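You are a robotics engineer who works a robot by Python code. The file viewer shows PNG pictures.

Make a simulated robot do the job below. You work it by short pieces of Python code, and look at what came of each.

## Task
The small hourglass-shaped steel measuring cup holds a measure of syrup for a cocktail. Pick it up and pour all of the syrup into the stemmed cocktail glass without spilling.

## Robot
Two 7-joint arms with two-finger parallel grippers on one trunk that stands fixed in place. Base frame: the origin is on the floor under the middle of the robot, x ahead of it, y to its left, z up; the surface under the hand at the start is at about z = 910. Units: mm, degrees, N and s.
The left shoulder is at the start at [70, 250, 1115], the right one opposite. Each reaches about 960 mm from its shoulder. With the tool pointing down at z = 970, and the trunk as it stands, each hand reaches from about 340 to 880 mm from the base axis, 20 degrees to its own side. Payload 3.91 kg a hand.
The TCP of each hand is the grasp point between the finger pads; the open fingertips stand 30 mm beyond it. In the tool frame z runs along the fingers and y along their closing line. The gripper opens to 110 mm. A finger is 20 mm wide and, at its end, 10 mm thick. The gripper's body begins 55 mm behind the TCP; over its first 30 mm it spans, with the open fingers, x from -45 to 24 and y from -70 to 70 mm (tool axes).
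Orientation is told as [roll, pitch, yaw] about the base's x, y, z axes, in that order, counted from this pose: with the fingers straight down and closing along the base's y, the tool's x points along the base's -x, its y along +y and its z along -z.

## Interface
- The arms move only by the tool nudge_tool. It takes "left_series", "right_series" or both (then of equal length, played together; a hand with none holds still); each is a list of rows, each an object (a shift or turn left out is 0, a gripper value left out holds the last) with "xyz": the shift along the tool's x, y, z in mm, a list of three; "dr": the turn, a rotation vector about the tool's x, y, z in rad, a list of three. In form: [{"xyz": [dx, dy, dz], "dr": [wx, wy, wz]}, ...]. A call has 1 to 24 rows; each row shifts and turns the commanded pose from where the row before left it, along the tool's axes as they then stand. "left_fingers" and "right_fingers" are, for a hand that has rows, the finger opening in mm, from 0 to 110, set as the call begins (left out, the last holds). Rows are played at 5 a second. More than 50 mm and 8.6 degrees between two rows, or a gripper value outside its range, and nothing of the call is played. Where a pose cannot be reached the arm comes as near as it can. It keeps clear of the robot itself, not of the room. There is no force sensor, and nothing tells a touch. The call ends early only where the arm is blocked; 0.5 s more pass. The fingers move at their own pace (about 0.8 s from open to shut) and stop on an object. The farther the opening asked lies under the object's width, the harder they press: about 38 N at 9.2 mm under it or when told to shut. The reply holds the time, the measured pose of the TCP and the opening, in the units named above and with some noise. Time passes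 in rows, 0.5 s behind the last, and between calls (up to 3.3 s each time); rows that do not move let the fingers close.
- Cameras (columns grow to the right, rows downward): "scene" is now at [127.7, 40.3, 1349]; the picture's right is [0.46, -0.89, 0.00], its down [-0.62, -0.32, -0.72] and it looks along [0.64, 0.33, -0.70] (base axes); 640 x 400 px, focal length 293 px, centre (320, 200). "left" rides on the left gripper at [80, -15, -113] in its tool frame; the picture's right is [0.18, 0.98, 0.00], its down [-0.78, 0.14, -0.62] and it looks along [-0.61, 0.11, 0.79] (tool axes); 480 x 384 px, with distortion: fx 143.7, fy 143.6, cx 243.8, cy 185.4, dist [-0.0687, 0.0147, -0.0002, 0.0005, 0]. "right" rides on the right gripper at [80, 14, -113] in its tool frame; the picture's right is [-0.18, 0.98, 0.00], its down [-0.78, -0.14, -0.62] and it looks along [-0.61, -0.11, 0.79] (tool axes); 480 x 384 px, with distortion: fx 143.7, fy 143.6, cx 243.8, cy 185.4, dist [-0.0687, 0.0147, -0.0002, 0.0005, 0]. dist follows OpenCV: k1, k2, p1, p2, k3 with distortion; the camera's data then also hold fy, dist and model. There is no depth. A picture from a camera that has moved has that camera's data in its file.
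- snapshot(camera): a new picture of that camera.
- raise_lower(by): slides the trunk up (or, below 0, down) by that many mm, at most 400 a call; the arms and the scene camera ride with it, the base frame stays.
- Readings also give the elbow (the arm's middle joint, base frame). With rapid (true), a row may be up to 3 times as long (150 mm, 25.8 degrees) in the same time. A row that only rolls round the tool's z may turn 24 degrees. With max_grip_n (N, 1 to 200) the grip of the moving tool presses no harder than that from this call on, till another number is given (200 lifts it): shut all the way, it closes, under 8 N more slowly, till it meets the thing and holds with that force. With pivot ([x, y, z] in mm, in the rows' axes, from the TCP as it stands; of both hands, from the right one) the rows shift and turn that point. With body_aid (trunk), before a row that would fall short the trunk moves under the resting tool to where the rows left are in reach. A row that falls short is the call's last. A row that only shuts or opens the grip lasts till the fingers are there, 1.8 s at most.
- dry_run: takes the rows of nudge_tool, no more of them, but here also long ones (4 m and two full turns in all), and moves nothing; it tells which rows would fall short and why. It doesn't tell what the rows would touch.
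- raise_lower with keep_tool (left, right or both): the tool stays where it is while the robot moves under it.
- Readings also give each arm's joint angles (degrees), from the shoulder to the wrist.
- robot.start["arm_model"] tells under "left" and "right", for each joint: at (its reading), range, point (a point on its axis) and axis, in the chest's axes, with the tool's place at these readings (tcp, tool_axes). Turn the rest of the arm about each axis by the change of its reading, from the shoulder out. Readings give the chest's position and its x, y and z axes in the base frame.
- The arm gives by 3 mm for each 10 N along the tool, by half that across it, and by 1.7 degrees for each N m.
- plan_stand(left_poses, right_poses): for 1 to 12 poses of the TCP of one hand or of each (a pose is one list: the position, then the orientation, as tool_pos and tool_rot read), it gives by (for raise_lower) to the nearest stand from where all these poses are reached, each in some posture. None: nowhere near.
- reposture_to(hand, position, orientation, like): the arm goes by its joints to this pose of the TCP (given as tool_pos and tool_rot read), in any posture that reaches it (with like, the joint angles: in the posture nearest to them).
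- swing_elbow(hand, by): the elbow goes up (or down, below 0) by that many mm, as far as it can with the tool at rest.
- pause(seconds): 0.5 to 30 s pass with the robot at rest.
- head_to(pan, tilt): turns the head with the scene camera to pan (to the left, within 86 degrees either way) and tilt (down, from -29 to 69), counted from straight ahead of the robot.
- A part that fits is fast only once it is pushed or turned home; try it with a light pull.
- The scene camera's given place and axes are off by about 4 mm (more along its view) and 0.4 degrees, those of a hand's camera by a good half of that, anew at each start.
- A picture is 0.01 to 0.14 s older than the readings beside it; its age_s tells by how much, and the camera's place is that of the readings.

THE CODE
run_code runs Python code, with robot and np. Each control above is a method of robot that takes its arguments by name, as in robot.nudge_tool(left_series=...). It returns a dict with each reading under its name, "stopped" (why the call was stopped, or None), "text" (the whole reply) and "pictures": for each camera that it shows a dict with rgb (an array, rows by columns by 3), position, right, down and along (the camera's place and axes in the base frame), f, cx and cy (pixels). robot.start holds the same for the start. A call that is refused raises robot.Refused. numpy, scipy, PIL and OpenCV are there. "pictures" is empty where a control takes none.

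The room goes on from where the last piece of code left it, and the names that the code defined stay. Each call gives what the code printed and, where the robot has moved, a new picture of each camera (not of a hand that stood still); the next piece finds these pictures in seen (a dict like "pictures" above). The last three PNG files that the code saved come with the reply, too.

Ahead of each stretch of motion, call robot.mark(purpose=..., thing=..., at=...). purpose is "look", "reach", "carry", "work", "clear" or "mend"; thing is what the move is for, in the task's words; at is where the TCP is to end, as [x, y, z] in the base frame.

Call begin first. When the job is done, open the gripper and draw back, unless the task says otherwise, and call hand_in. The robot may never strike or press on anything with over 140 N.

Request:
begin()

```text
The code runs in /workdir/runs/start0.
t: 0.0
left_tool_pos: [408.0, 482.9, 1374.0]
left_tool_rot: [-0.2, 0.1, -0.1]
left_finger_gap: 109.9
left_joint angles: [2.9, 135.1, 22.0, 82.2, 136.1, -113.6, 10.6]
left_elbow: [74.7, 525.1, 1405.0]
right_tool_pos: [500.0, 47.0, 1385.5]
right_tool_rot: [-0.1, 0.1, -0.1]
right_finger_gap: 110.1
right_joint angles: [137.0, 2.5, -89.2, 57.7, -48.9, 115.1, -114.8]
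right_elbow: [340.8, -248.0, 1407.3]
trunk travel left (down, up): [-550.0, 390.0]
chest position: [3.4, 1.6, 1115.0]
chest axes: [[1.0, 0.0, -0.0028], [0.0, 1.0, -0.0017], [0.0028, 0.0017, 1.0]]
head pan, tilt: [27.2, 43.9]
at 0 s; pictures: scene, right, left
```

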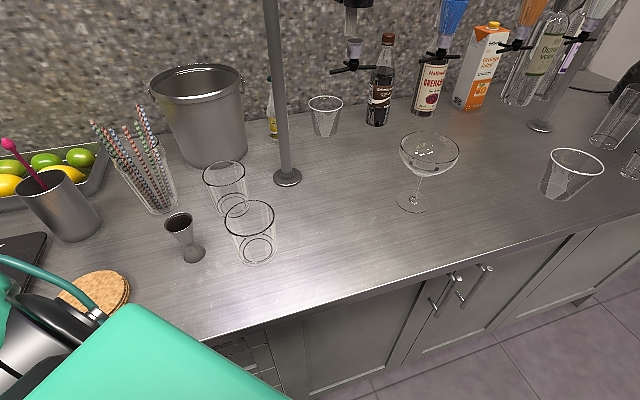

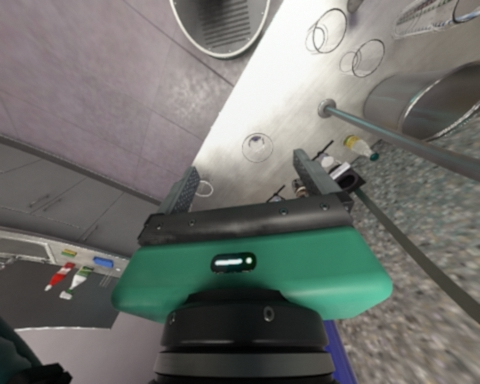

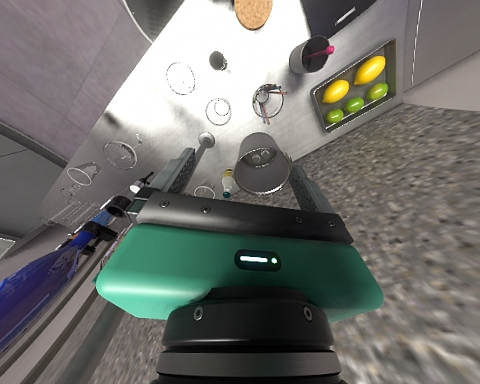

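```python
from PIL import Image
import cv2
st=robot.start
print(st.keys())
print(st['arm_model'])
for k,p in st['pictures'].items():
    print(k,{a:b for a,b in p.items() if a!='rgb'})
def up(p,box,s,name):
    im=Image.fromarray(p['rgb']).crop(box); im=im.resize((im.width*s,im.height*s),Image.BICUBIC); im.save(name)
P0=st['pictures']
up(P0['scene'],(0,0,640,400),2,'a.png')
up(P0['scene'],(140,150,300,290),7,'b.png')
up(P0['scene'],(370,110,490,230),8,'c.png')
```

```text
dict_keys(['stopped', 'text', 't', 'left_tool_pos', 'left_tool_rot', 'left_finger_gap', 'left_joint angles', 'left_elbow', 'right_tool_pos', 'right_tool_rot', 'right_finger_gap', 'right_joint angles', 'right_elbow', 'trunk travel left (down, up)', 'chest position', 'chest axes', 'head pan, tilt', 'pictures', 'arm_model'])
{'left': {'at': [2.92, 135.11, 21.98, 82.25, 136.13, -113.64, 10.58], 'range': [[-66.0, 170.0], [-23.0, 147.0], [-147.0, 147.0], [2.0, 144.0], [-164.0, 164.0], [-115.0, 115.0], [-172.0, 172.0]], 'point': [[66.8, 172.5, 0.8], [66.8, 248.1, 0.9], [62.3, 332.6, 86.0], [69.8, 524.6, 290.7], [173.0, 519.4, 351.9], [399.0, 477.0, 454.1], [399.3, 477.0, 399.1]], 'axis': [[0.0, -1.0, -0.0017], [0.9986, -0.0001, 0.0538], [0.0381, -0.7046, -0.7086], [0.409, 0.658, -0.6323], [-0.8983, 0.1683, -0.406], [-0.1835, -0.983, -0.0015], [-0.0057, -0.0005, 1.0]], 'slides': [False, False, False, False, False, False, False], 'tcp': [400.0, 477.1, 264.1], 'tool_axes': [[-1.0, -0.0002, -0.0057], [-0.0002, 1.0, 0.0005], [0.0057, 0.0005, -1.0]]}, 'right': {'at': [136.99, 2.46, -89.15, 57.71, -48.94, 115.09, -114.83], 'range': [[-66.0, 170.0], [-23.0, 147.0], [-147.0, 147.0], [2.0, 144.0], [-164.0, 164.0], [-115.0, 115.0], [-172.0, 172.0]], 'point': [[66.8, -176.3, 0.2], [66.8, -251.9, 0.1], [148.4, -257.2, 88.0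], [338.9, -249.6, 293.9], [395.0, -163.8, 356.5], [490.2, 42.7, 464.2], [490.5, 42.8, 409.2]], 'axis': [[0.0, -1.0, -0.0017], [0.7332, 0.0012, -0.68], [0.6794, -0.0441, 0.7325], [-0.7336, -0.016, 0.6794], [0.3784, 0.8208, 0.4278], [-0.9075, 0.42, -0.0033], [0.0047, 0.0024, -1.0]], 'slides': [False, False, False, False, False, False, False], 'tcp': [491.1, 43.2, 274.2], 'tool_axes': [[-1.0, 0.0001, -0.0047], [0.0001, 1.0, 0.0024], [0.0047, 0.0024, -1.0]]}}
scene {'position': array([ 127.7,   40.3, 1349. ]), 'right': array([ 4.577e-01, -8.891e-01,  2.000e-04]), 'down': array([-0.6189, -0.3188, -0.7179]), 'along': array([ 0.6383,  0.3284, -0.6962]), 'f': 293.3, 'cx': 320.0, 'cy': 200.0, 'age_s': 0.04}
right {'position': array([ 417. ,   62.5, 1498.5]), 'right': array([ 1.781e-01,  9.840e-01, -2.000e-04]), 'down': array([ 0.7757, -0.1403,  0.6153]), 'along': array([ 0.6054, -0.1097, -0.7883]), 'f': 143.7, 'cx': 243.8, 'cy': 185.4, 'fy': 143.6, 'dist': array([-0.0687,  0.0147, -0.0002,  0.0005,  0.    ]), 'model': 'radial', 'age_s': 0.031}
left {'position': array([ 327.2,  467.5, 1486.1]), 'right': array([-0.1794,  0.9838, -0.003 ]), 'down': array([0.7753, 0.1432, 0.6152]), 'along': array([ 0.6056,  0.1079, -0.7884]), 'f': 143.7, 'cx': 243.8, 'cy': 185.4, 'fy': 143.6, 'dist': array([-0.0687,  0.0147, -0.0002,  0.0005,  0.    ]), 'model': 'radial', 'age_s': 0.044}
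at 0 s; pictures: a.png, b.png, c.png
```

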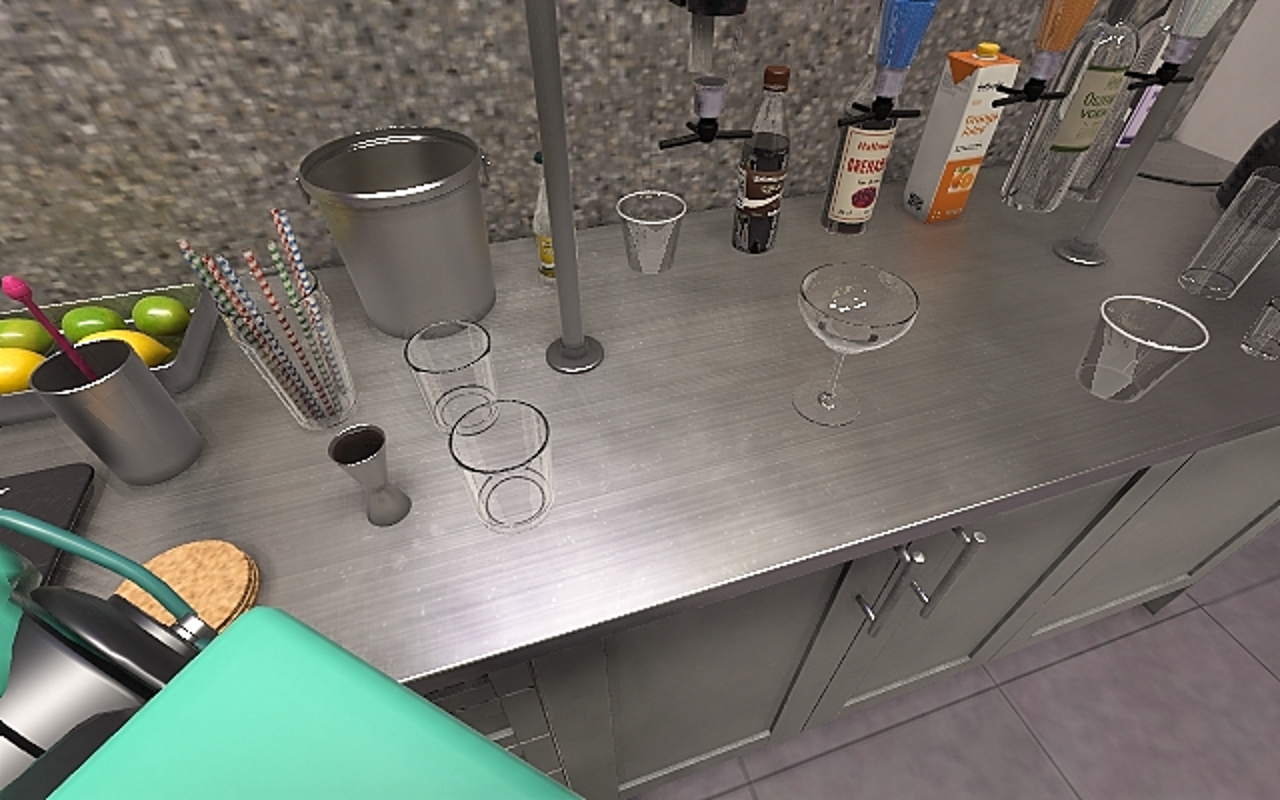

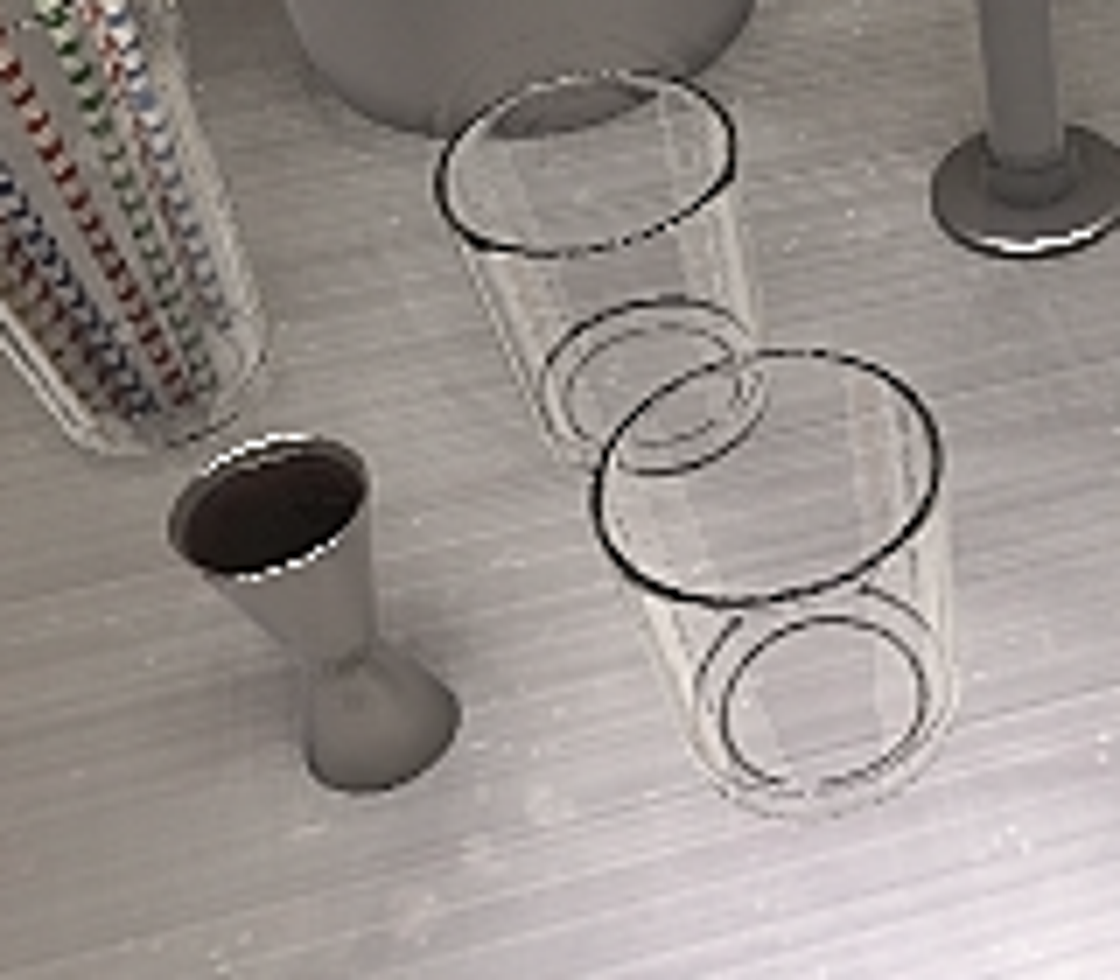

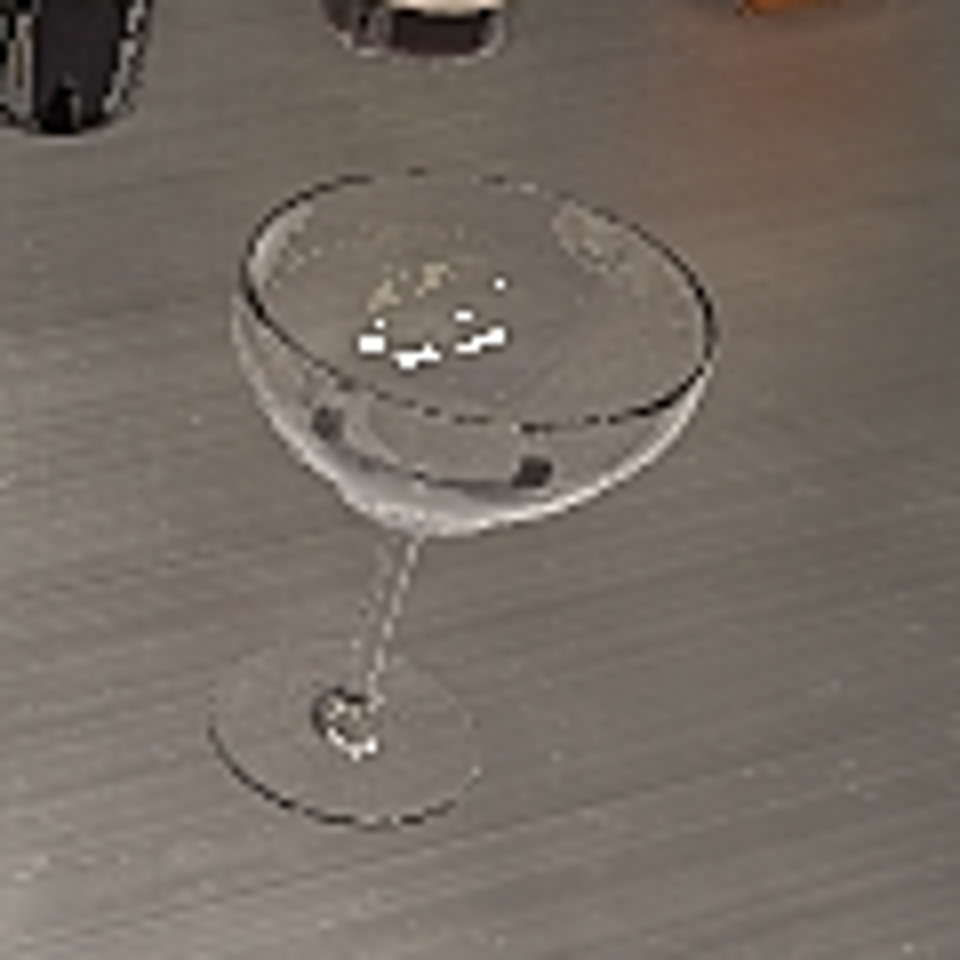

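```python
def ray(p,u,v):
    if 'dist' in p:
        K=np.array([[p['f'],0,p['cx']],[0,p['fy'],p['cy']],[0,0,1.]])
        x,y=cv2.undistortPointsIter(np.array([[[u,v]]],float),K,np.array(p['dist']),None,None,(3,100,1e-9))[0,0]
    else:
        x=(u-p['cx'])/p['f'];y=(v-p['cy'])/p['f']
    d=p['along']+x*p['right']+y*p['down']
    return d/np.linalg.norm(d)
def onz(p,u,v,z):
    d=ray(p,u,v);return p['position']+d*(z-p['position'][2])/d[2]
def proj(p,X):
    X=np.atleast_2d(X)-p['position']
    c=np.stack([X@p['right'],X@p['down'],X@p['along']],1)
    x=c[:,0]/c[:,2];y=c[:,1]/c[:,2]
    if 'dist' in p:
        k1,k2,p1,p2,k3=p['dist'];r2=x*x+y*y;f=1+k1*r2+k2*r2*r2
        x,y=x*f+2*p1*x*y+p2*(r2+2*x*x),y*f+p1*(r2+2*y*y)+2*p2*x*y
    return np.stack([p['cx']+p['f']*x,p['cy']+p.get('fy',p['f'])*y],1)
def tri(obs):
    A=np.zeros((3,3));b=np.zeros(3)
    for p,u,v in obs:
        d=ray(p,u,v);M=np.eye(3)-np.outer(d,d);A+=M;b+=M@p['position']
    X=np.linalg.solve(A,b)
    return X,[np.round(proj(p,X)[0]-[u,v],1) for p,u,v in obs]
up(P0['left'],(60,0,320,210),5,'a.png')
up(P0['right'],(170,0,420,210),5,'b.png')
s=P0['scene']
for n,(u,v) in dict(jig=(194.5,253),coupe=(413,201),g1=(258,249),g2=(233,207),post=(287,178),edge1=(205,340),edge2=(640,208),straw=(162,200),coast=(95,292),cup=(555,190),shaker=(78,226),bucket=(215,150),post2=(540,126)).items():
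    print(n,onz(s,u,v,910).round())
```

```text
jig [303. 386. 910.]
coupe [619.  69. 910.]
g1 [363. 289. 910.]
g2 [428. 400. 910.]
post [560. 349. 910.]
edge1 [197. 262. 910.]
edge2 [ 815. -359.  910.]
straw [375. 549. 910.]
coast [172. 474. 910.]
cup [ 798. -204.  910.]
shaker [247. 637. 910.]
bucket [571. 577. 910.]
post2 [1098. -180.  910.]
at 0 s; pictures: a.png, b.png
```

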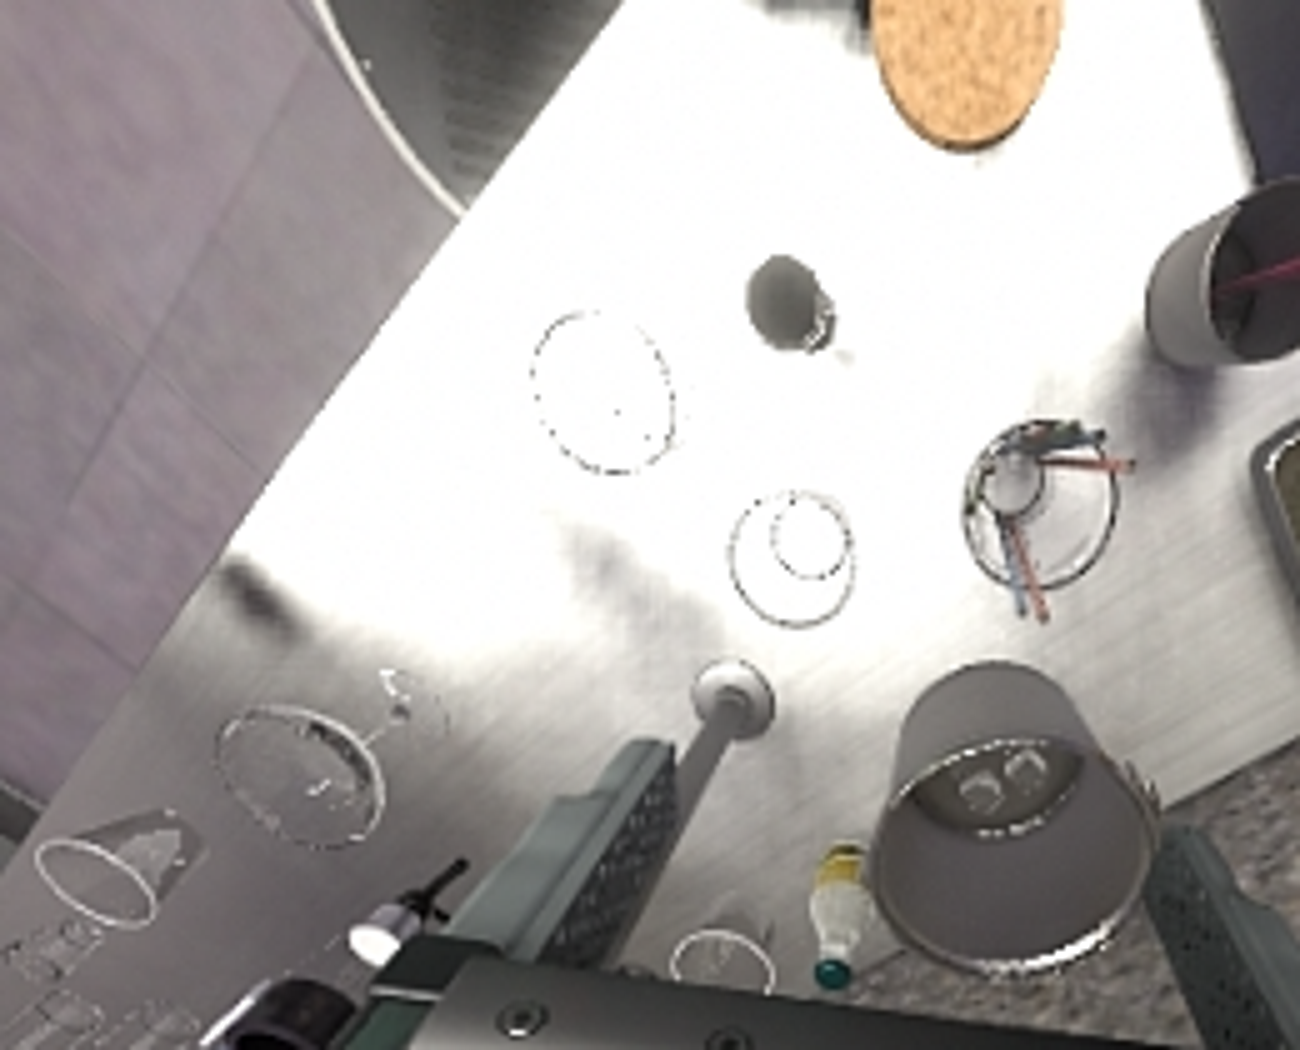

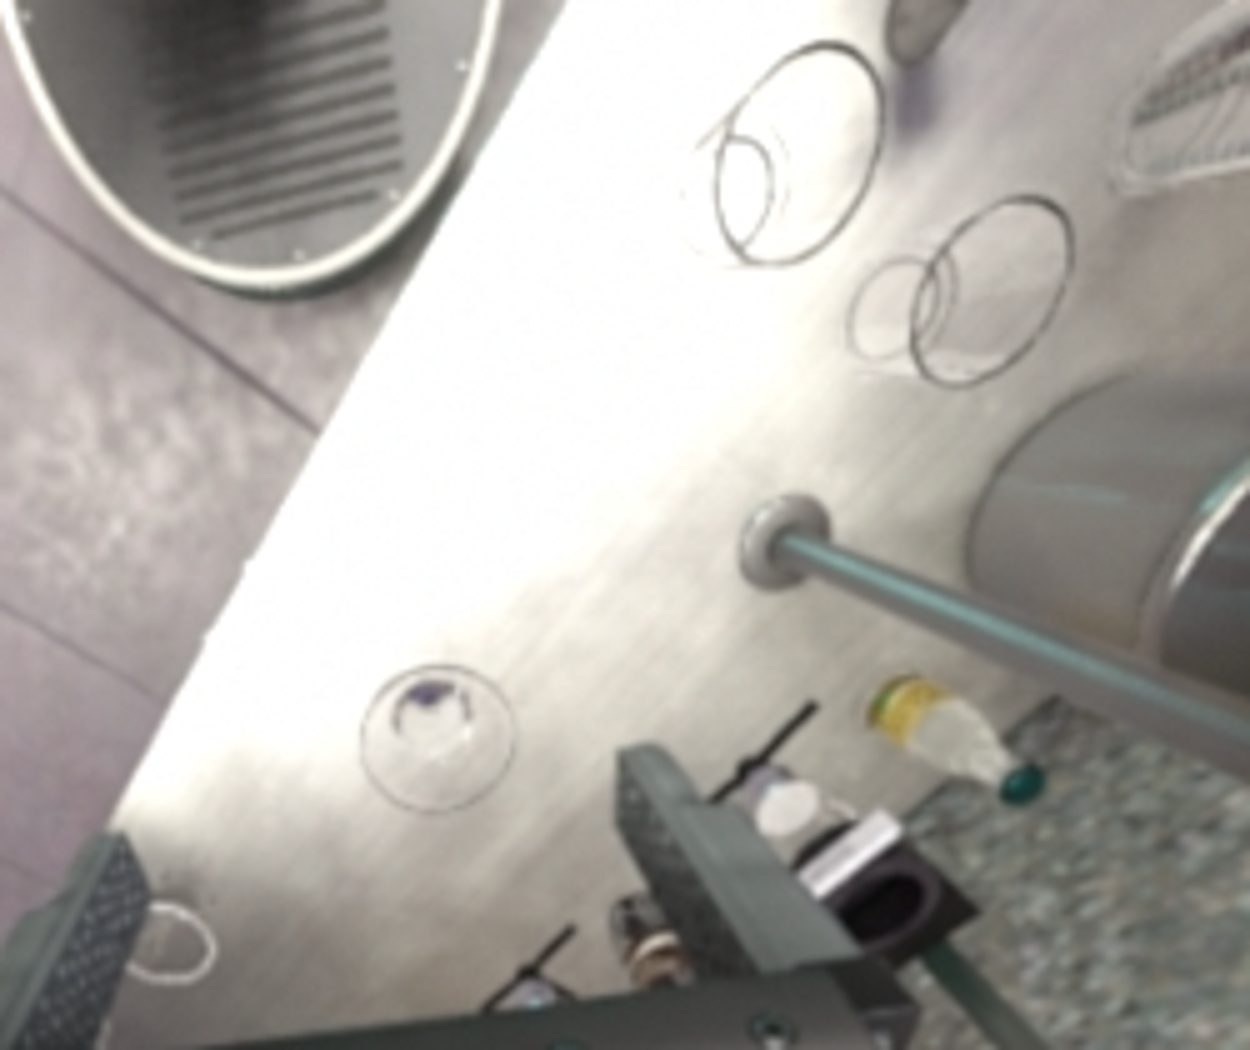

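```python
from scipy.optimize import least_squares
def cv(pts,o,s): return [(o[0]+x/s-0.25,o[1]+y/s-0.25) for x,y in pts]
def circ(c,r,n=360):
    t=np.linspace(0,2*np.pi,n);return np.stack([c[0]+r*np.cos(t),c[1]+r*np.sin(t),c[2]+0*t],1)
def fitc(obs,x0,fixz=None):
    def res(x):
        z=x[2] if fixz is None else fixz
        out=[]
        for p,pts in obs:
            for u,v in pts:
                X=onz(p,u,v,z);out.append((np.hypot(X[0]-x[0],X[1]-x[1])-x[3])*p['f']/np.linalg.norm(X-p['position']))
        if fixz is not None: out.append(x[2]-fixz)
        return out
    r=least_squares(res,x0);return r.x.round(1),round(np.sqrt(np.mean(r.fun**2)),2)
S,L,R=P0['scene'],P0['left'],P0['right']
cS=cv([(243,280),(270,222),(340,180),(420,172),(530,188),(640,240),(700,295),(714,335),(690,390),(620,420),(530,430),(430,412),(340,378),(275,330)],(370,110),8)
cR=cv([(362,738),(385,685),(440,663),(495,685),(516,738),(495,790),(440,813),(385,792)],(170,0),5)
cL=cv([(216,752),(232,715),(270,706),(330,722),(372,765),(383,805),(365,840),(330,848),(280,835),(235,795)],(60,0),5)
print('coupe',fitc([(S,cS),(R,cR),(L,cL)],[619,69,1030,50]),fitc([(S,cS),(R,cR)],[619,69,1030,50]),fitc([(S,cS),(L,cL)],[619,69,1030,50]))
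jS=cv([(168,525),(190,482),(235,448),(290,435),(345,447),(368,480),(350,525),(305,562),(250,577),(195,565)],(140,150),7)
jL=cv([(746,298),(757,266),(783,254),(810,272),(821,310),(812,342),(790,352),(760,335)],(60,0),5)
print('jig',fitc([(S,jS),(L,jL)],[303,386,1000,22]))
jb=cv([(305,745),(320,778),(365,793),(415,778),(450,745),(461,712),(450,685)],(140,150),7)
print('jigbase',fitc([(S,jb)],[303,386,910,22],910))
g1S=cv([(597,500),(620,432),(700,372),(800,351),(890,375),(938,455),(910,525),(830,582),(730,602),(640,580)],(140,150),7)
g1L=cv([(532,380),(548,328),(590,311),(650,345),(675,410),(660,455),(615,472),(560,445)],(60,0),5)
g1R=cv([(716,185),(740,105),(790,55),(830,43),(870,68),(883,120),(860,200),(810,255),(770,265),(730,240)],(170,0),5)
print('g1',fitc([(S,g1S),(R,g1R),(L,g1L)],[363,289,1000,40]))
g2S=cv([(438,185),(470,122),(540,82),(610,72),(690,88),(733,145),(705,200),(630,240),(550,254),(480,242)],(140,150),7)
g2L=cv([(729,555),(745,510),(790,490),(835,508),(855,562),(838,610),(797,627),(750,605)],(60,0),5)
g2R=cv([(913,330),(935,265),(985,212),(1030,198),(1065,218),(1072,260),(1045,330),(995,375),(955,384),(922,365)],(170,0),5)
print('g2',fitc([(S,g2S),(R,g2R),(L,g2L)],[428,400,1000,40]))
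print('post',tri([(S,287.5,177.5),(L,60+733/5,698/5),(R,170+785/5,541/5)]))
print('foot',tri([(S,370+345/8,110+725/8),(L,60+400/5,710/5)]))
print('tap1',tri([(S,354,65),(L,60+420/5,903/5),(R,170+750/5,768/5)]))
print('tap1 end',tri([(S,330,72.5),(L,60+465/5,862/5),(R,170+815/5,705/5)]))
print('tap2',tri([(S,441,56),(R,170+527/5,972/5)]))
for u,v in [(620,0),(470,210),(230,540),(20,860)]: print(onz(L,60+u/5,v/5,910).round())
for u,v in [(565,0),(320,430),(115,820)]: print(onz(R,170+u/5,v/5,910).round())
```

```text
coupe (array([ 619.3,   71.6, 1047.3,   52. ]), np.float64(1.24)) (array([ 616.5,   70.4, 1049.7,   51. ]), np.float64(0.53)) (array([ 622.1,   71.3, 1045.7,   52.1]), np.float64(1.37))
jig (array([303.2, 387.6, 994.7,  21.6]), np.float64(0.33))
jigbase (array([301.9, 384.7, 910. ,  19.2]), np.float64(0.08))
g1 (array([361.1, 289.4, 999. ,  39.1]), np.float64(0.38))
g2 (array([431. , 403.2, 999.2,  39.3]), np.float64(0.33))
post (array([562.80130819, 352.40126038, 909.25300201]), [array([-1. , -0.2]), array([-0.1,  0. ]), array([-0.6,  0.3])])
foot (array([619.37892817,  68.9750653 , 910.23299074]), [array([-0.1,  0.1]), array([-0.1,  0. ])])
tap1 (array([ 608.01890296,  225.89034746, 1166.34281032]), [array([-1.5,  1.4]), array([-0.9,  0. ]), array([0.1, 0.9])])
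tap1 end (array([ 579.53287634,  255.80880906, 1160.04894041]), [array([-0.9,  0.4]), array([-0.3,  0.3]), array([-0.4,  0.1])])
tap2 (array([ 722.5502947 ,  104.17589979, 1168.2887407 ]), [array([-1. , -0.2]), array([-0.6,  0.1])])
[187. 279. 910.]
[284. 185. 910.]
[500. -31. 910.]
[ 852. -379.  910.]
[264. 197. 910.]
[436.  25. 910.]
[ 701. -232.  910.]
at 0 s; pictures: none, as the robot has not moved
```

```python
from scipy.spatial.transform import Rotation as Rot
AM=st['arm_model']
CH=np.array(st['chest position']);CA=np.array(st['chest axes']).T
def fk(q,hand='left',dz=0,full=False):
    m=AM[hand];Rm=np.eye(3);t=np.zeros(3);pts=[];axs=[]
    for i in range(7):
        a=np.array(m['axis'][i]);a/=np.linalg.norm(a);p=np.array(m['point'][i])
        pts.append(Rm@p+t);axs.append(Rm@a)
        th=np.radians(q[i]-m['at'][i]);K=np.array([[0,-a[2],a[1]],[a[2],0,-a[0]],[-a[1],a[0],0]])
        Ri=np.eye(3)+np.sin(th)*K+(1-np.cos(th))*K@K
        t=t+Rm@(p-Ri@p);Rm=Rm@Ri
    P=CA@(Rm@np.array(m['tcp'])+t)+CH+[0,0,dz];Rr=CA@Rm@np.array(m['tool_axes']).T
    if full: return P,Rr,np.array(pts)@CA.T+CH+[0,0,dz],np.array(axs)@CA.T
    return P,Rr
R0=np.diag([-1.,1,-1])
def rpy2R(r): return Rot.from_euler('xyz',r,degrees=True).as_matrix()@R0
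def R2rpy(Rm): return Rot.from_matrix(Rm@R0.T).as_euler('xyz',degrees=True)
print(fk(st['left_joint angles']))
def side(head,tilt,camup=True):
    h,t=np.radians([head,tilt]);z=np.array([np.cos(h)*np.cos(t),np.sin(h)*np.cos(t),-np.sin(t)])
    x=np.array([np.cos(h)*np.sin(t),np.sin(h)*np.sin(t),np.cos(t)])*(1 if camup else -1)
    return np.stack([x,np.cross(z,x),z],1)
def ik(P,Rm,q0,hand='left',dz=0,it=60,null=0.0):
    rg=np.array(AM[hand]['range']);q=np.array(q0,float);mid=rg.mean(1);hw=(rg[:,1]-rg[:,0])/2
    for k in range(it):
        p,r,pts,ax=fk(q,hand,dz,True)
        e=np.r_[P-p,200*Rot.from_matrix(Rm@r.T).as_rotvec()]
        J=np.vstack([np.cross(ax,p-pts).T,200*ax.T])
        Ji=J.T@np.linalg.inv(J@J.T+100*np.eye(6))
        dq=np.degrees(Ji@e)
        if null and k<it-8:
            g=-((q-mid)/hw)**5*null
            dq+=(np.eye(7)-np.linalg.pinv(J)@J)@g
        dq*=min(1,15/max(1e-9,np.abs(dq).max()))
        q=np.clip(q+dq,rg[:,0],rg[:,1])
        if not null and np.linalg.norm(e)<0.05: break
    p,r=fk(q,hand,dz)
    return q,np.linalg.norm(np.r_[P-p,200*Rot.from_matrix(Rm@r.T).as_rotvec()])
rng=np.random.default_rng(0)
def margin(q,hand='left'):
    rg=np.array(AM[hand]['range']);return np.minimum(q-rg[:,0],rg[:,1]-q).min()
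def sols(P,Rm,hand,dz,n=14):
    rg=np.array(AM[hand]['range']);out=[]
    for i in range(n):
        q,e=ik(P,Rm,rng.uniform(rg[:,0],rg[:,1]),hand,dz,70,null=15)
        if e<1 and not any(np.abs(q-o).max()<25 for o in out): out.append(q)
    return out
JG=np.array([302.7,386.3,948.])
for hand in ['left','right']:
  for dz in [0,150,300]:
    for head in [15,40]:
        for q in sols(JG,side(head,25),hand,dz):
            print(hand,dz,head,q.round(),round(margin(q,hand)),fk(q,hand,dz,True)[2][3].round())
# gripper outline from the left camera
p=P0['left'];Rl=rpy2R(st['left_tool_rot']);Tl=np.array(st['left_tool_pos'])
for u,v in [(97,285),(383,297),(135,222),(352,243),(140,200),(345,217)]:
    d=Rl.T@ray(p,u,v);c=Rl.T@(p['position']-Tl);print((c+d*(25-c[0])/d[0]).round())
```

```text
(array([ 404.41418249,  479.34428329, 1377.30396779]), array([[-1.00001103, -0.00105605,  0.0041451 ],
       [-0.00106937,  1.00000008, -0.00137241],
       [-0.00414355, -0.00137566, -1.0000122 ]]))
left 300 15 [158. 113. 127. 123. -57. -70. -61.] 12 [  17.  612. 1252.]
left 300 15 [-22.  67. -53. 123. 123.  70. 119.] 21 [  17.  612. 1252.]
left 300 15 [ -41.  -15.   27.  123. -130.   21.  -47.] 8 [-173.  155. 1111.]
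left 300 15 [-51.  27.  -1. 123. -57. -29. -93.] 15 [-193.  430. 1173.]
left 300 15 [-41. -16.  28. 123.  51. -22. 130.] 7 [-169.  148. 1110.]
left 300 40 [-40.  31. -17. 123. 123.  66.  95.] 21 [-137.  451. 1138.]
left 300 40 [-28.  49. -37. 123. -51. -84. -72.] 21 [ -44.  543. 1168.]
right 150 40 [  27.  -22.  -93.   87.  -27.  -73. -118.] 1 [235. -79. 943.]
right 300 40 [  14.  -20.  -90.   68.  -45.  -53. -108.] 3 [ 161.  -94. 1058.]
right 300 40 [  1. -22. -75.  68. 123.  42.  60.] 1 [  82.  -83. 1051.]
[ 25. -51. -99.]
[ 25.  50. -98.]
[ 25. -53. -75.]
[ 25.  51. -74.]
[ 25. -57. -63.]
[ 25.  58. -56.]
at 0 s; pictures: none, as the robot has not moved
```

```python
robot.mark(purpose='look',thing='room above and left of the measuring cup',at=st['left_tool_pos'])
r=robot.head_to(pan=45,tilt=0)
H1=r['pictures'].get('scene') or robot.snapshot(camera='scene')['pictures']['scene']
up(H1,(0,0,640,400),2,'a.png')
r=robot.head_to(pan=70,tilt=35)
H2=r['pictures'].get('scene') or robot.snapshot(camera='scene')['pictures']['scene']
up(H2,(0,0,640,400),2,'b.png')
print(r['text'])
```

```text
t: 2.9
left_tool_pos: [408.1, 482.5, 1373.8]
left_tool_rot: [-0.2, 0.2, -0.1]
left_finger_gap: 109.9
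left_joint angles: [2.9, 135.1, 22.0, 82.3, 136.2, -113.6, 10.6]
left_elbow: [74.7, 525.1, 1405.0]
right_tool_pos: [500.2, 46.7, 1385.8]
right_tool_rot: [-0.1, 0.1, -0.1]
right_finger_gap: 110.1
right_joint angles: [137.0, 2.4, -89.2, 57.6, -48.9, 115.2, -114.9]
right_elbow: [340.8, -248.0, 1407.3]
trunk travel left (down, up): [-550.0, 390.0]
chest position: [3.4, 1.6, 1115.0]
chest axes: [[1.0, 0.0, -0.0028], [0.0, 1.0, -0.0017], [0.0028, 0.0017, 1.0]]
head pan, tilt: [69.9, 34.9]
at 3 s; pictures: scene, a.png, b.png
```

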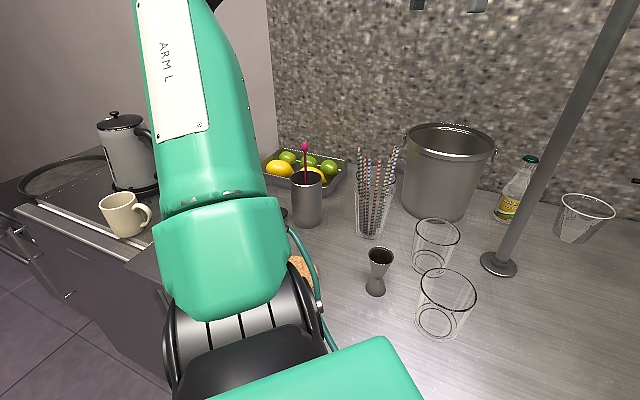

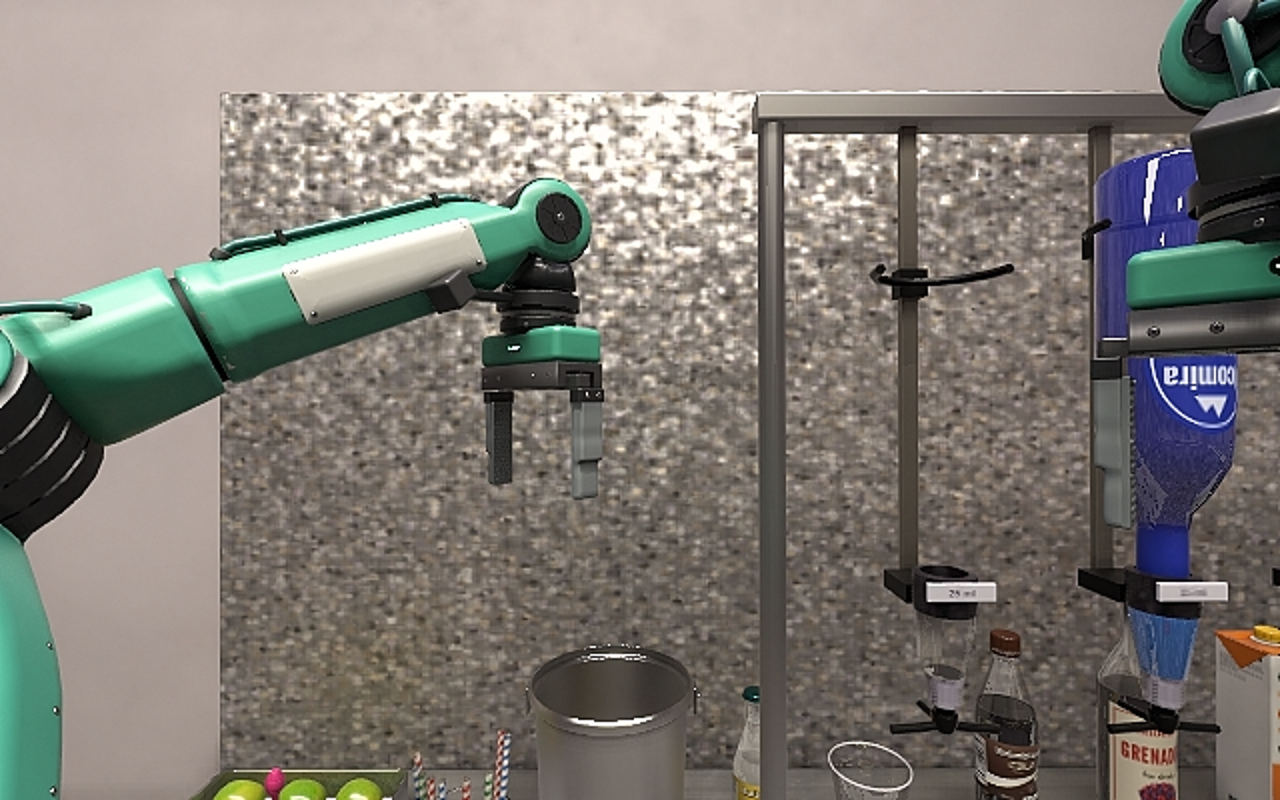

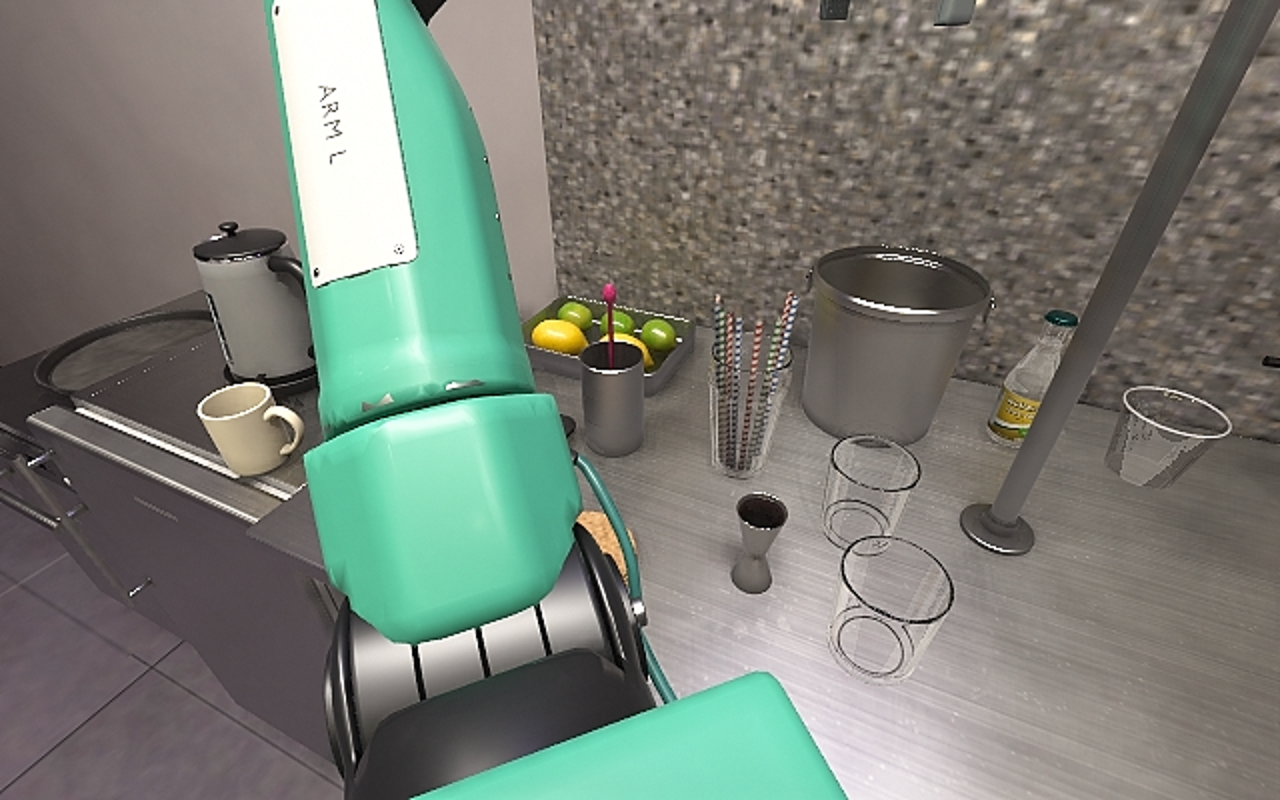

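```python
up(H2,(345,230,415,310),12,'a.png')
up(H1,(200,70,330,260),6,'b.png')
print('mug',onz(H2,127,228,910).round(),'kettle',onz(H2,138,185,910).round())
k=onz(H2,138,185,910);d=ray(H2,114,112);print('kettle top',H2['position']+d*np.hypot(*(k-H2['position'])[:2])/np.hypot(*d[:2]))
print('stirrer',tri([(H2,305,147),(S,7,143),(L,332,49)]))
print('shaker',tri([(H2,306,178),(S,41,183),(L,315,54)]))
print('straw',tri([(H2,396,148),(S,138,105),(L,264,123)]))
print('board',onz(S,47,233,920).round(),'coaster',onz(S,95,288,925).round(),onz(L,253,12,925).round())
```

```text
mug [-163.  742.  910.] kettle [-165.  946.  910.]
kettle top [-151.15299556  949.84970026 1121.19543362]
stirrer (array([ 247.23524873,  631.14927294, 1102.11518798]), [array([-1.2, -1. ]), array([0.8, 0.6]), array([-1.1,  1.1])])
shaker (array([ 246.77310086,  628.18256569, 1026.25658834]), [array([-0.8, -0. ]), array([ 0.9, -0.5]), array([-0.3,  0.2])])
straw (array([ 408.03973122,  533.50010058, 1115.28522507]), [array([ 0.6, -0.5]), array([1.3, 0.1]), array([ 0.8, -1. ])])
board [206. 659. 920.] coaster [175. 466. 925.] [180. 463. 925.]
at 3 s; pictures: a.png, b.png
```

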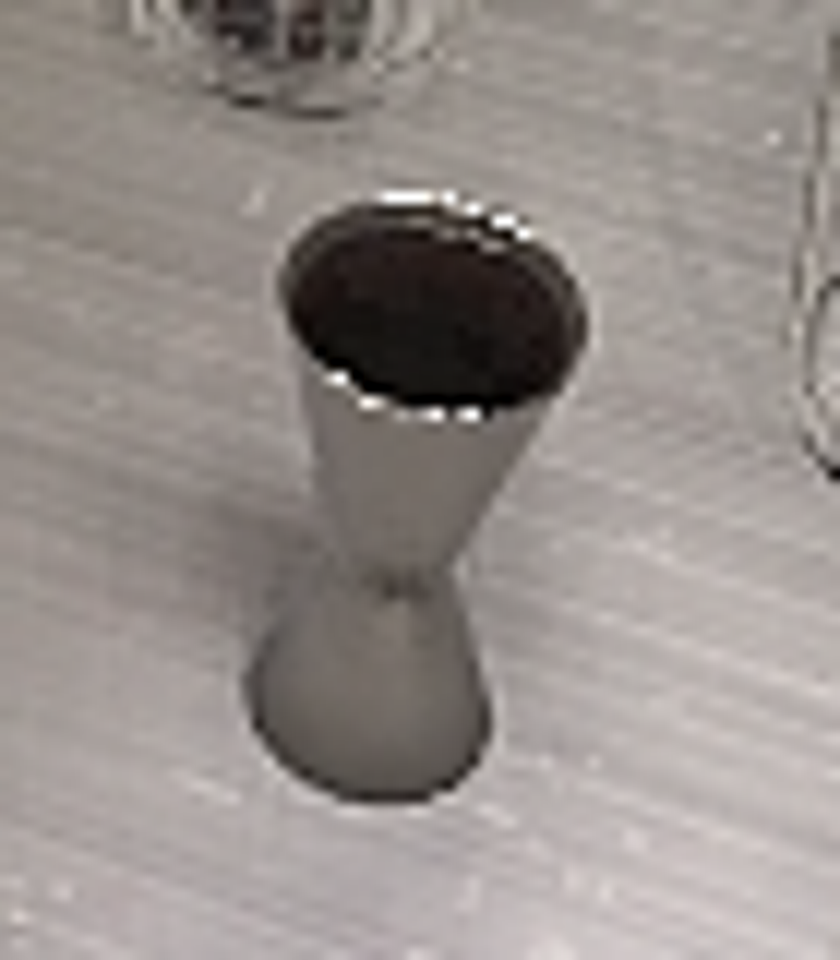

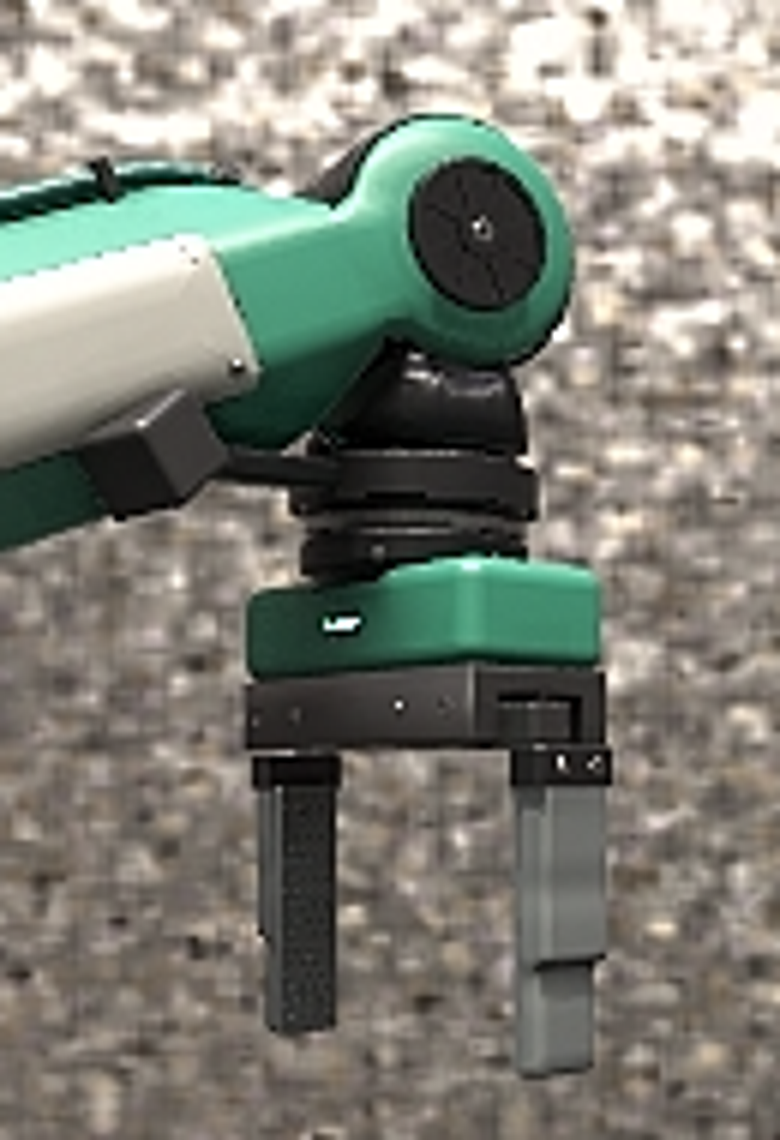

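```python
jH=cv([(280,290),(300,235),(350,204),(410,197),(480,208),(550,255),(587,320),(560,385),(470,413),(400,410),(335,377),(295,335)],(345,230),12)
print('jig',fitc([(S,jS),(L,jL),(H2,jH)],[303,386,1000,22]),fitc([(H2,jH)],[303,386,995,22],995),fitc([(S,jS)],[303,386,995,22],995))
jb2=cv([(245,690),(262,745),(320,790),(390,803),(450,788),(490,725)],(345,230),12)
print('base',fitc([(H2,jb2)],[303,386,910,22],910))
def oncyl(p,u,v,c,r,far=False):
    d=ray(p,u,v);o=p['position'][:2]-c;a=d[:2]@d[:2];b=o@d[:2];cc=o@o-r*r
    t=(-b+(1 if far else -1)*np.sqrt(max(0,b*b-a*cc)))/a;return p['position']+t*d
C=np.array([302.7,386.3])
print('waist',oncyl(H2,*cv([(392,590)],(345,230),12)[0],C,9.5),oncyl(S,*cv([(343,666)],(140,150),7)[0],C,9.5))
a,b=cv([(335,555),(455,572)],(345,230),12);print('waist width',np.linalg.norm(onz(H2,*a,946)-onz(H2,*b,946)))
print('fill',oncyl(H2,*cv([(445,240)],(345,230),12)[0],C,19.5,True))
for dz in [150,250,350]:
    for head in [-30,-10,10]:
        for q in sols(JG,side(head,25),'left',dz,8):
            print(dz,head,q.round(),round(margin(q)),fk(q,'left',dz,True)[2][3].round())
```

```text
jig (array([303.9, 386.9, 995.6,  21.5]), np.float64(0.45)) (array([305.2, 387.3, 995. ,  21.6]), np.float64(0.16)) (array([303.1, 387.4, 995. ,  21.8]), np.float64(0.23))
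base (array([303.5, 384.9, 910. ,  19. ]), np.float64(0.07))
waist [299.27822906 377.43763668 946.42899368] [296.93357023 378.75027897 946.25334527]
waist width 17.774112955481044
fill [315.64107124 400.88693508 991.24504516]
150 -30 [ 101.  127. -146.  134.  -32.    8. -104.] 1 [-154.  576. 1206.]
150 -30 [  5. 104. -78. 134.  86.  41. 150.] 10 [  67.  642. 1346.]
150 -30 [150.  70. 130. 135. -89. -53. -30.] 9 [ 142.  632. 1363.]
150 -10 [152.  78. 128. 141. -68. -63. -46.] 3 [ 113.  644. 1320.]
150 -10 [  5.  99. -81. 141. 112.  56. 131.] 3 [  69.  648. 1311.]
150 -10 [-38.  -7.  43. 141.  68. -59. 130.] 3 [-165.  213.  943.]
250 -30 [-38.   3.  38. 121.  85. -64. 105.] 23 [-163.  280. 1041.]
250 -30 [ -2.  90. -74. 121.  84.  42. 148.] 23 [  75.  650. 1344.]
250 -30 [155.  90. 129. 121.  84.  41. 148.] 15 [  74.  650. 1344.]
250 -10 [ 11.  85. -90. 127. 108.  57. 132.] 17 [  80.  647. 1314.]
250 -10 [155.  96. 127. 127. 108.  54. 130.] 15 [  57.  646. 1309.]
250 -10 [ -60.   38.   11.  127.  -37.   -5. -111.] 6 [-191.  496. 1189.]
250 -10 [  9.  85. -88. 127. -72. -57. -48.] 17 [  79.  647. 1313.]
250 10 [-54.  53. -10. 131. 122.  47. 103.] 12 [-113.  568. 1206.]
250 10 [-14.  77. -63. 131. 123.  72. 121.] 13 [  53.  635. 1259.]
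250 10 [-24.  75. -51. 131. -57. -69. -60.] 13 [  33.  633. 1254.]
250 10 [156. 105. 129. 131. 123.  69. 120.] 13 [  34.  633. 1254.]
350 -30 [ 10.  77. -89. 106.  80.  44. 151.] 21 [  90.  634. 1355.]
350 -30 [-36.   3.  32. 106.  90. -58.  89.] 26 [-149.  285. 1132.]
350 -10 [159. 110. 126. 111. -81. -48. -46.] 11 [  25.  620. 1319.]
350 -10 [-32.  66. -40. 111.  96.  42. 133.] 33 [ -11.  610. 1310.]
350 -10 [-46.  12.  17. 111.  98. -20.  96.] 20 [-196.  342. 1181.]
350 -10 [158. 110. 127. 111.  99.  47. 134.] 12 [  23.  619. 1318.]
350 10 [-13.  65. -64. 114. -62. -67. -54.] 30 [  38.  606. 1285.]
350 10 [-48.  25.  -1. 114. -70. -20. -83.] 18 [-186.  418. 1207.]
350 10 [ -43.   -5.   21.  114. -114.   14.  -60.] 18 [-186.  220. 1159.]
350 10 [-12.  66. -65. 114. 118.  67. 126.] 30 [  41.  606. 1286.]
at 3 s; pictures: none, as the robot has not moved
```

```python
WZ=946.5;RT=21.6;RB=19.2;RW=9.0;HT=48.7;HB=36.5
GC=np.array([618.5,70.3,1048.]);GR=52.
OFF=8.
def grasp_pose(c,head,tilt):
    Rm=side(head,tilt);return np.array([c[0],c[1],WZ])-OFF*Rm[:,2],Rm
def pour_pose(lip,head,tilt,th):
    h=np.radians(head);f=np.array([np.cos(h),np.sin(h),0]);rt=np.array([np.sin(h),-np.cos(h),0])
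    Q=Rot.from_rotvec(f*np.radians(th)).as_matrix();Rm=Q@side(head,tilt)
    w=lip-Q@(rt*RT+np.array([0,0,HT]))
    return w-OFF*Rm[:,2],Rm
def interp(A,B,s):
    return A[0]+(B[0]-A[0])*s,A[1]@Rot.from_rotvec(s*Rot.from_matrix(A[1].T@B[1]).as_rotvec()).as_matrix()
def simpath(q,poses,dz,null=0):
    out=[]
    for P,Rm in poses:
        q,e=ik(P,Rm,q,'left',dz,14 if null else 30,null);out.append((q,e))
    return out
dz=310
for hg,hp in [(0,5),(10,15)]:
    G=grasp_pose(C,hg,24);pre=(G[0]-90*G[1][:,2],G[1]);upP=(G[0]+[0,0,140],G[1])
    p0=pour_pose(GC+[0,8,95],hp,24,0)
    poses=[interp(pre,G,s) for s in np.linspace(0,1,3)]+[interp(G,upP,s) for s in (.33,.66,1)]+[interp(upP,p0,s) for s in np.linspace(.1,1,10)]+[pour_pose(GC+[0,8,max(20,95-th)],hp,24,th) for th in range(10,131,10)]
    for q0 in [[-40,20,10,112,90,-30,95],[-35,60,-35,115,110,45,125],[-35,60,-35,115,-70,-45,-55]]:
        o=simpath(np.array(q0,float),poses,dz,3)
        print(hg,hp,q0)
        for i in [0,2,5,10,15,20,24,28]:
            pts=fk(o[i][0],'left',dz,True)[2];print('  ',i,o[i][0].round(),round(o[i][1],1),pts[3].round(),pts[5].round())
```

```text
0 5 [-40, 20, 10, 112, 90, -30, 95]
   0 [-61.   0.  24. 126. 102. -20.  92.] 0.0 [-272.  258. 1218.] [  40.  386. 1064.]
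   2 [-50.   8.  17. 119.  75. -13. 120.] 0.0 [-218.  311. 1154.] [ 122.  386. 1027.]
   5 [-47.  -5.  33. 141.  58. -39. 139.] 0.0 [-211.  226. 1141.] [ 122.  386. 1167.]
   10 [-22. -23.   9. 136.   9. -47. 152.] 0.1 [ -51.   96. 1076.] [ 279.  235. 1171.]
   15 [ -1. -23.  -4. 111. -28. -42. 172.] 56.5 [  81.   92. 1057.] [ 436.  114. 1160.]
   20 [ -2. -23. -10. 103. -69. -40. 172.] 4.0 [  77.   90. 1058.] [ 439.   54. 1129.]
   24 [  2.  -9. -24.  96. -89. -53. 165.] 0.0 [ 105.  177. 1033.] [ 441.   31. 1090.]
   28 [  8.   1. -36.  92. -97. -59. 142.] 0.0 [ 144.  243. 1032.] [ 442.   24. 1064.]
0 5 [-35, 60, -35, 115, 110, 45, 125]
   0 [-52.  74. -36. 126.  99.  64. 129.] 0.0 [ -19.  630. 1337.] [  40.  386. 1064.]
   2 [-37.  67. -37. 119. 108.  52. 124.] 0.0 [ -16.  615. 1284.] [ 122.  386. 1027.]
   5 [-40.  94. -40. 141. 118.  70. 127.] 0.0 [  91.  650. 1426.] [ 122.  386. 1167.]
   10 [ -2.  49. -42. 136. 152.  66.  72.] 0.0 [  75.  544. 1154.] [ 279.  235. 1171.]
   15 [ 19.  17. -45. 110. 153.  71.  56.] 0.0 [ 210.  356. 1065.] [ 436.   84. 1175.]
   20 [ 20.  15. -51. 103. 134.  82.  21.] 0.0 [ 216.  341. 1064.] [ 439.   52. 1130.]
   24 [ 21.  14. -55.  96. 116.  84.  -7.] 0.0 [ 222.  329. 1063.] [ 441.   31. 1090.]
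   28 [ 23.  14. -59.  92. 102.  81. -37.] 0.0 [ 232.  330. 1068.] [ 442.   24. 1064.]
0 5 [-35, 60, -35, 115, -70, -45, -55]
   0 [-52.  74. -37. 126. -81. -64. -51.] 0.0 [ -18.  630. 1337.] [  40.  386. 1064.]
   2 [-36.  68. -38. 119. -72. -53. -55.] 0.0 [ -12.  616. 1285.] [ 122.  386. 1027.]
   5 [-38.  94. -42. 141. -62. -70. -53.] 0.0 [  90.  650. 1426.] [ 122.  386. 1167.]
   10 [  -2.   50.  -43.  136.  -28.  -66. -107.] 0.0 [  78.  546. 1156.] [ 279.  235. 1171.]
   15 [  24.   22.  -52.  110.  -24.  -74. -117.] 0.0 [ 236.  383. 1086.] [ 436.   84. 1175.]
   20 [  36.   24.  -70.  103.  -34.  -93. -145.] 0.0 [ 293.  393. 1125.] [ 439.   52. 1130.]
   24 [  46.   22.  -88.   96.  -40. -106. -170.] 0.0 [ 344.  381. 1163.] [ 441.   31. 1090.]
   28 [  78.    6. -136.   92.   -6. -115. -172.] 39.6 [ 458.  281. 1330.] [ 440.   24. 1064.]
10 15 [-40, 20, 10, 112, 90, -30, 95]
   0 [-62.  -3.  18. 128.  90.  -8. 102.] 0.0 [-274.  232. 1221.] [  44.  341. 1064.]
   2 [-44. -10.  25. 121.  63. -19. 122.] 0.0 [-192.  191. 1128.] [ 125.  355. 1027.]
   5 [-42. -18.  35. 143.  48. -41. 140.] 0.0 [-175.  140. 1128.] [ 125.  355. 1167.]
   10 [-24. -23.   3. 135. -12. -41. 170.] 1.5 [ -61.   94. 1080.] [ 281.  205. 1171.]
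   15 [ -2. -23.  -1. 109. -47. -39. 172.] 140.9 [  80.   93. 1057.] [ 439.  126. 1144.]
   20 [ -1. -23. -12.  99. -82. -49. 172.] 54.0 [  86.   90. 1058.] [ 447.   34. 1121.]
   24 [  5. -11. -27.  92. -92. -66. 168.] 0.0 [ 124.  166. 1037.] [4.52e+02 1.00e+00 1.09e+03]
   28 [ 11.  -2. -38.  87. -98. -71. 140.] 0.0 [ 163.  223. 1037.] [ 454.   -5. 1064.]
10 15 [-35, 60, -35, 115, 110, 45, 125]
   0 [-51.  65. -36. 128. 105.  68. 121.] 0.0 [ -57.  608. 1300.] [  44.  341. 1064.]
   2 [-37.  62. -36. 121. 115.  59. 118.] 0.0 [ -35.  598. 1257.] [ 125.  355. 1027.]
   5 [-42.  86. -34. 143. 125.  75. 120.] 0.0 [  54.  648. 1383.] [ 125.  355. 1167.]
   10 [ -4.  40. -40. 135. 147.  75.  70.] 0.0 [  66.  499. 1112.] [ 281.  204. 1171.]
   15 [ 16.   9. -41. 108. 143.  76.  56.] 0.0 [ 193.  299. 1047.] [ 438.   52. 1175.]
   20 [ 17.   7. -45.  99. 124.  86.  20.] 0.0 [ 199.  285. 1048.] [ 446.   21. 1130.]
   24 [ 18.   6. -48.  92. 108.  88.  -9.] 0.0 [ 206.  275. 1049.] [4.52e+02 1.00e+00 1.09e+03]
   28 [ 20.   6. -52.  87.  94.  84. -41.] 0.0 [ 216.  278. 1053.] [ 454.   -5. 1064.]
10 15 [-35, 60, -35, 115, -70, -45, -55]
   0 [-50.  65. -36. 128. -75. -68. -59.] 0.0 [ -55.  609. 1300.] [  44.  341. 1064.]
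   2 [-36.  63. -37. 121. -65. -60. -61.] 0.0 [ -30.  600. 1258.] [ 125.  355. 1027.]
   5 [-40.  86. -37. 143. -55. -76. -60.] 0.0 [  56.  648. 1384.] [ 125.  355. 1167.]
   10 [  -2.   42.  -43.  135.  -33.  -77. -108.] 0.0 [  76.  508. 1119.] [ 281.  204. 1171.]
   15 [  22.   15.  -49.  108.  -33.  -81. -116.] 0.0 [ 229.  339. 1069.] [ 438.   52. 1175.]
   20 [  31.   17.  -64.   99.  -40. -100. -148.] 0.0 [ 279.  350. 1098.] [ 446.   21. 1130.]
   24 [  44.   17.  -84.   92.  -41. -113. -172.] 2.2 [ 341.  350. 1147.] [4.52e+02 1.00e+00 1.09e+03]
   28 [  78.    2. -135.   88.    4. -115. -172.] 66.6 [ 459.  252. 1327.] [ 449.   -8. 1063.]
at 3 s; pictures: none, as the robot has not moved
```

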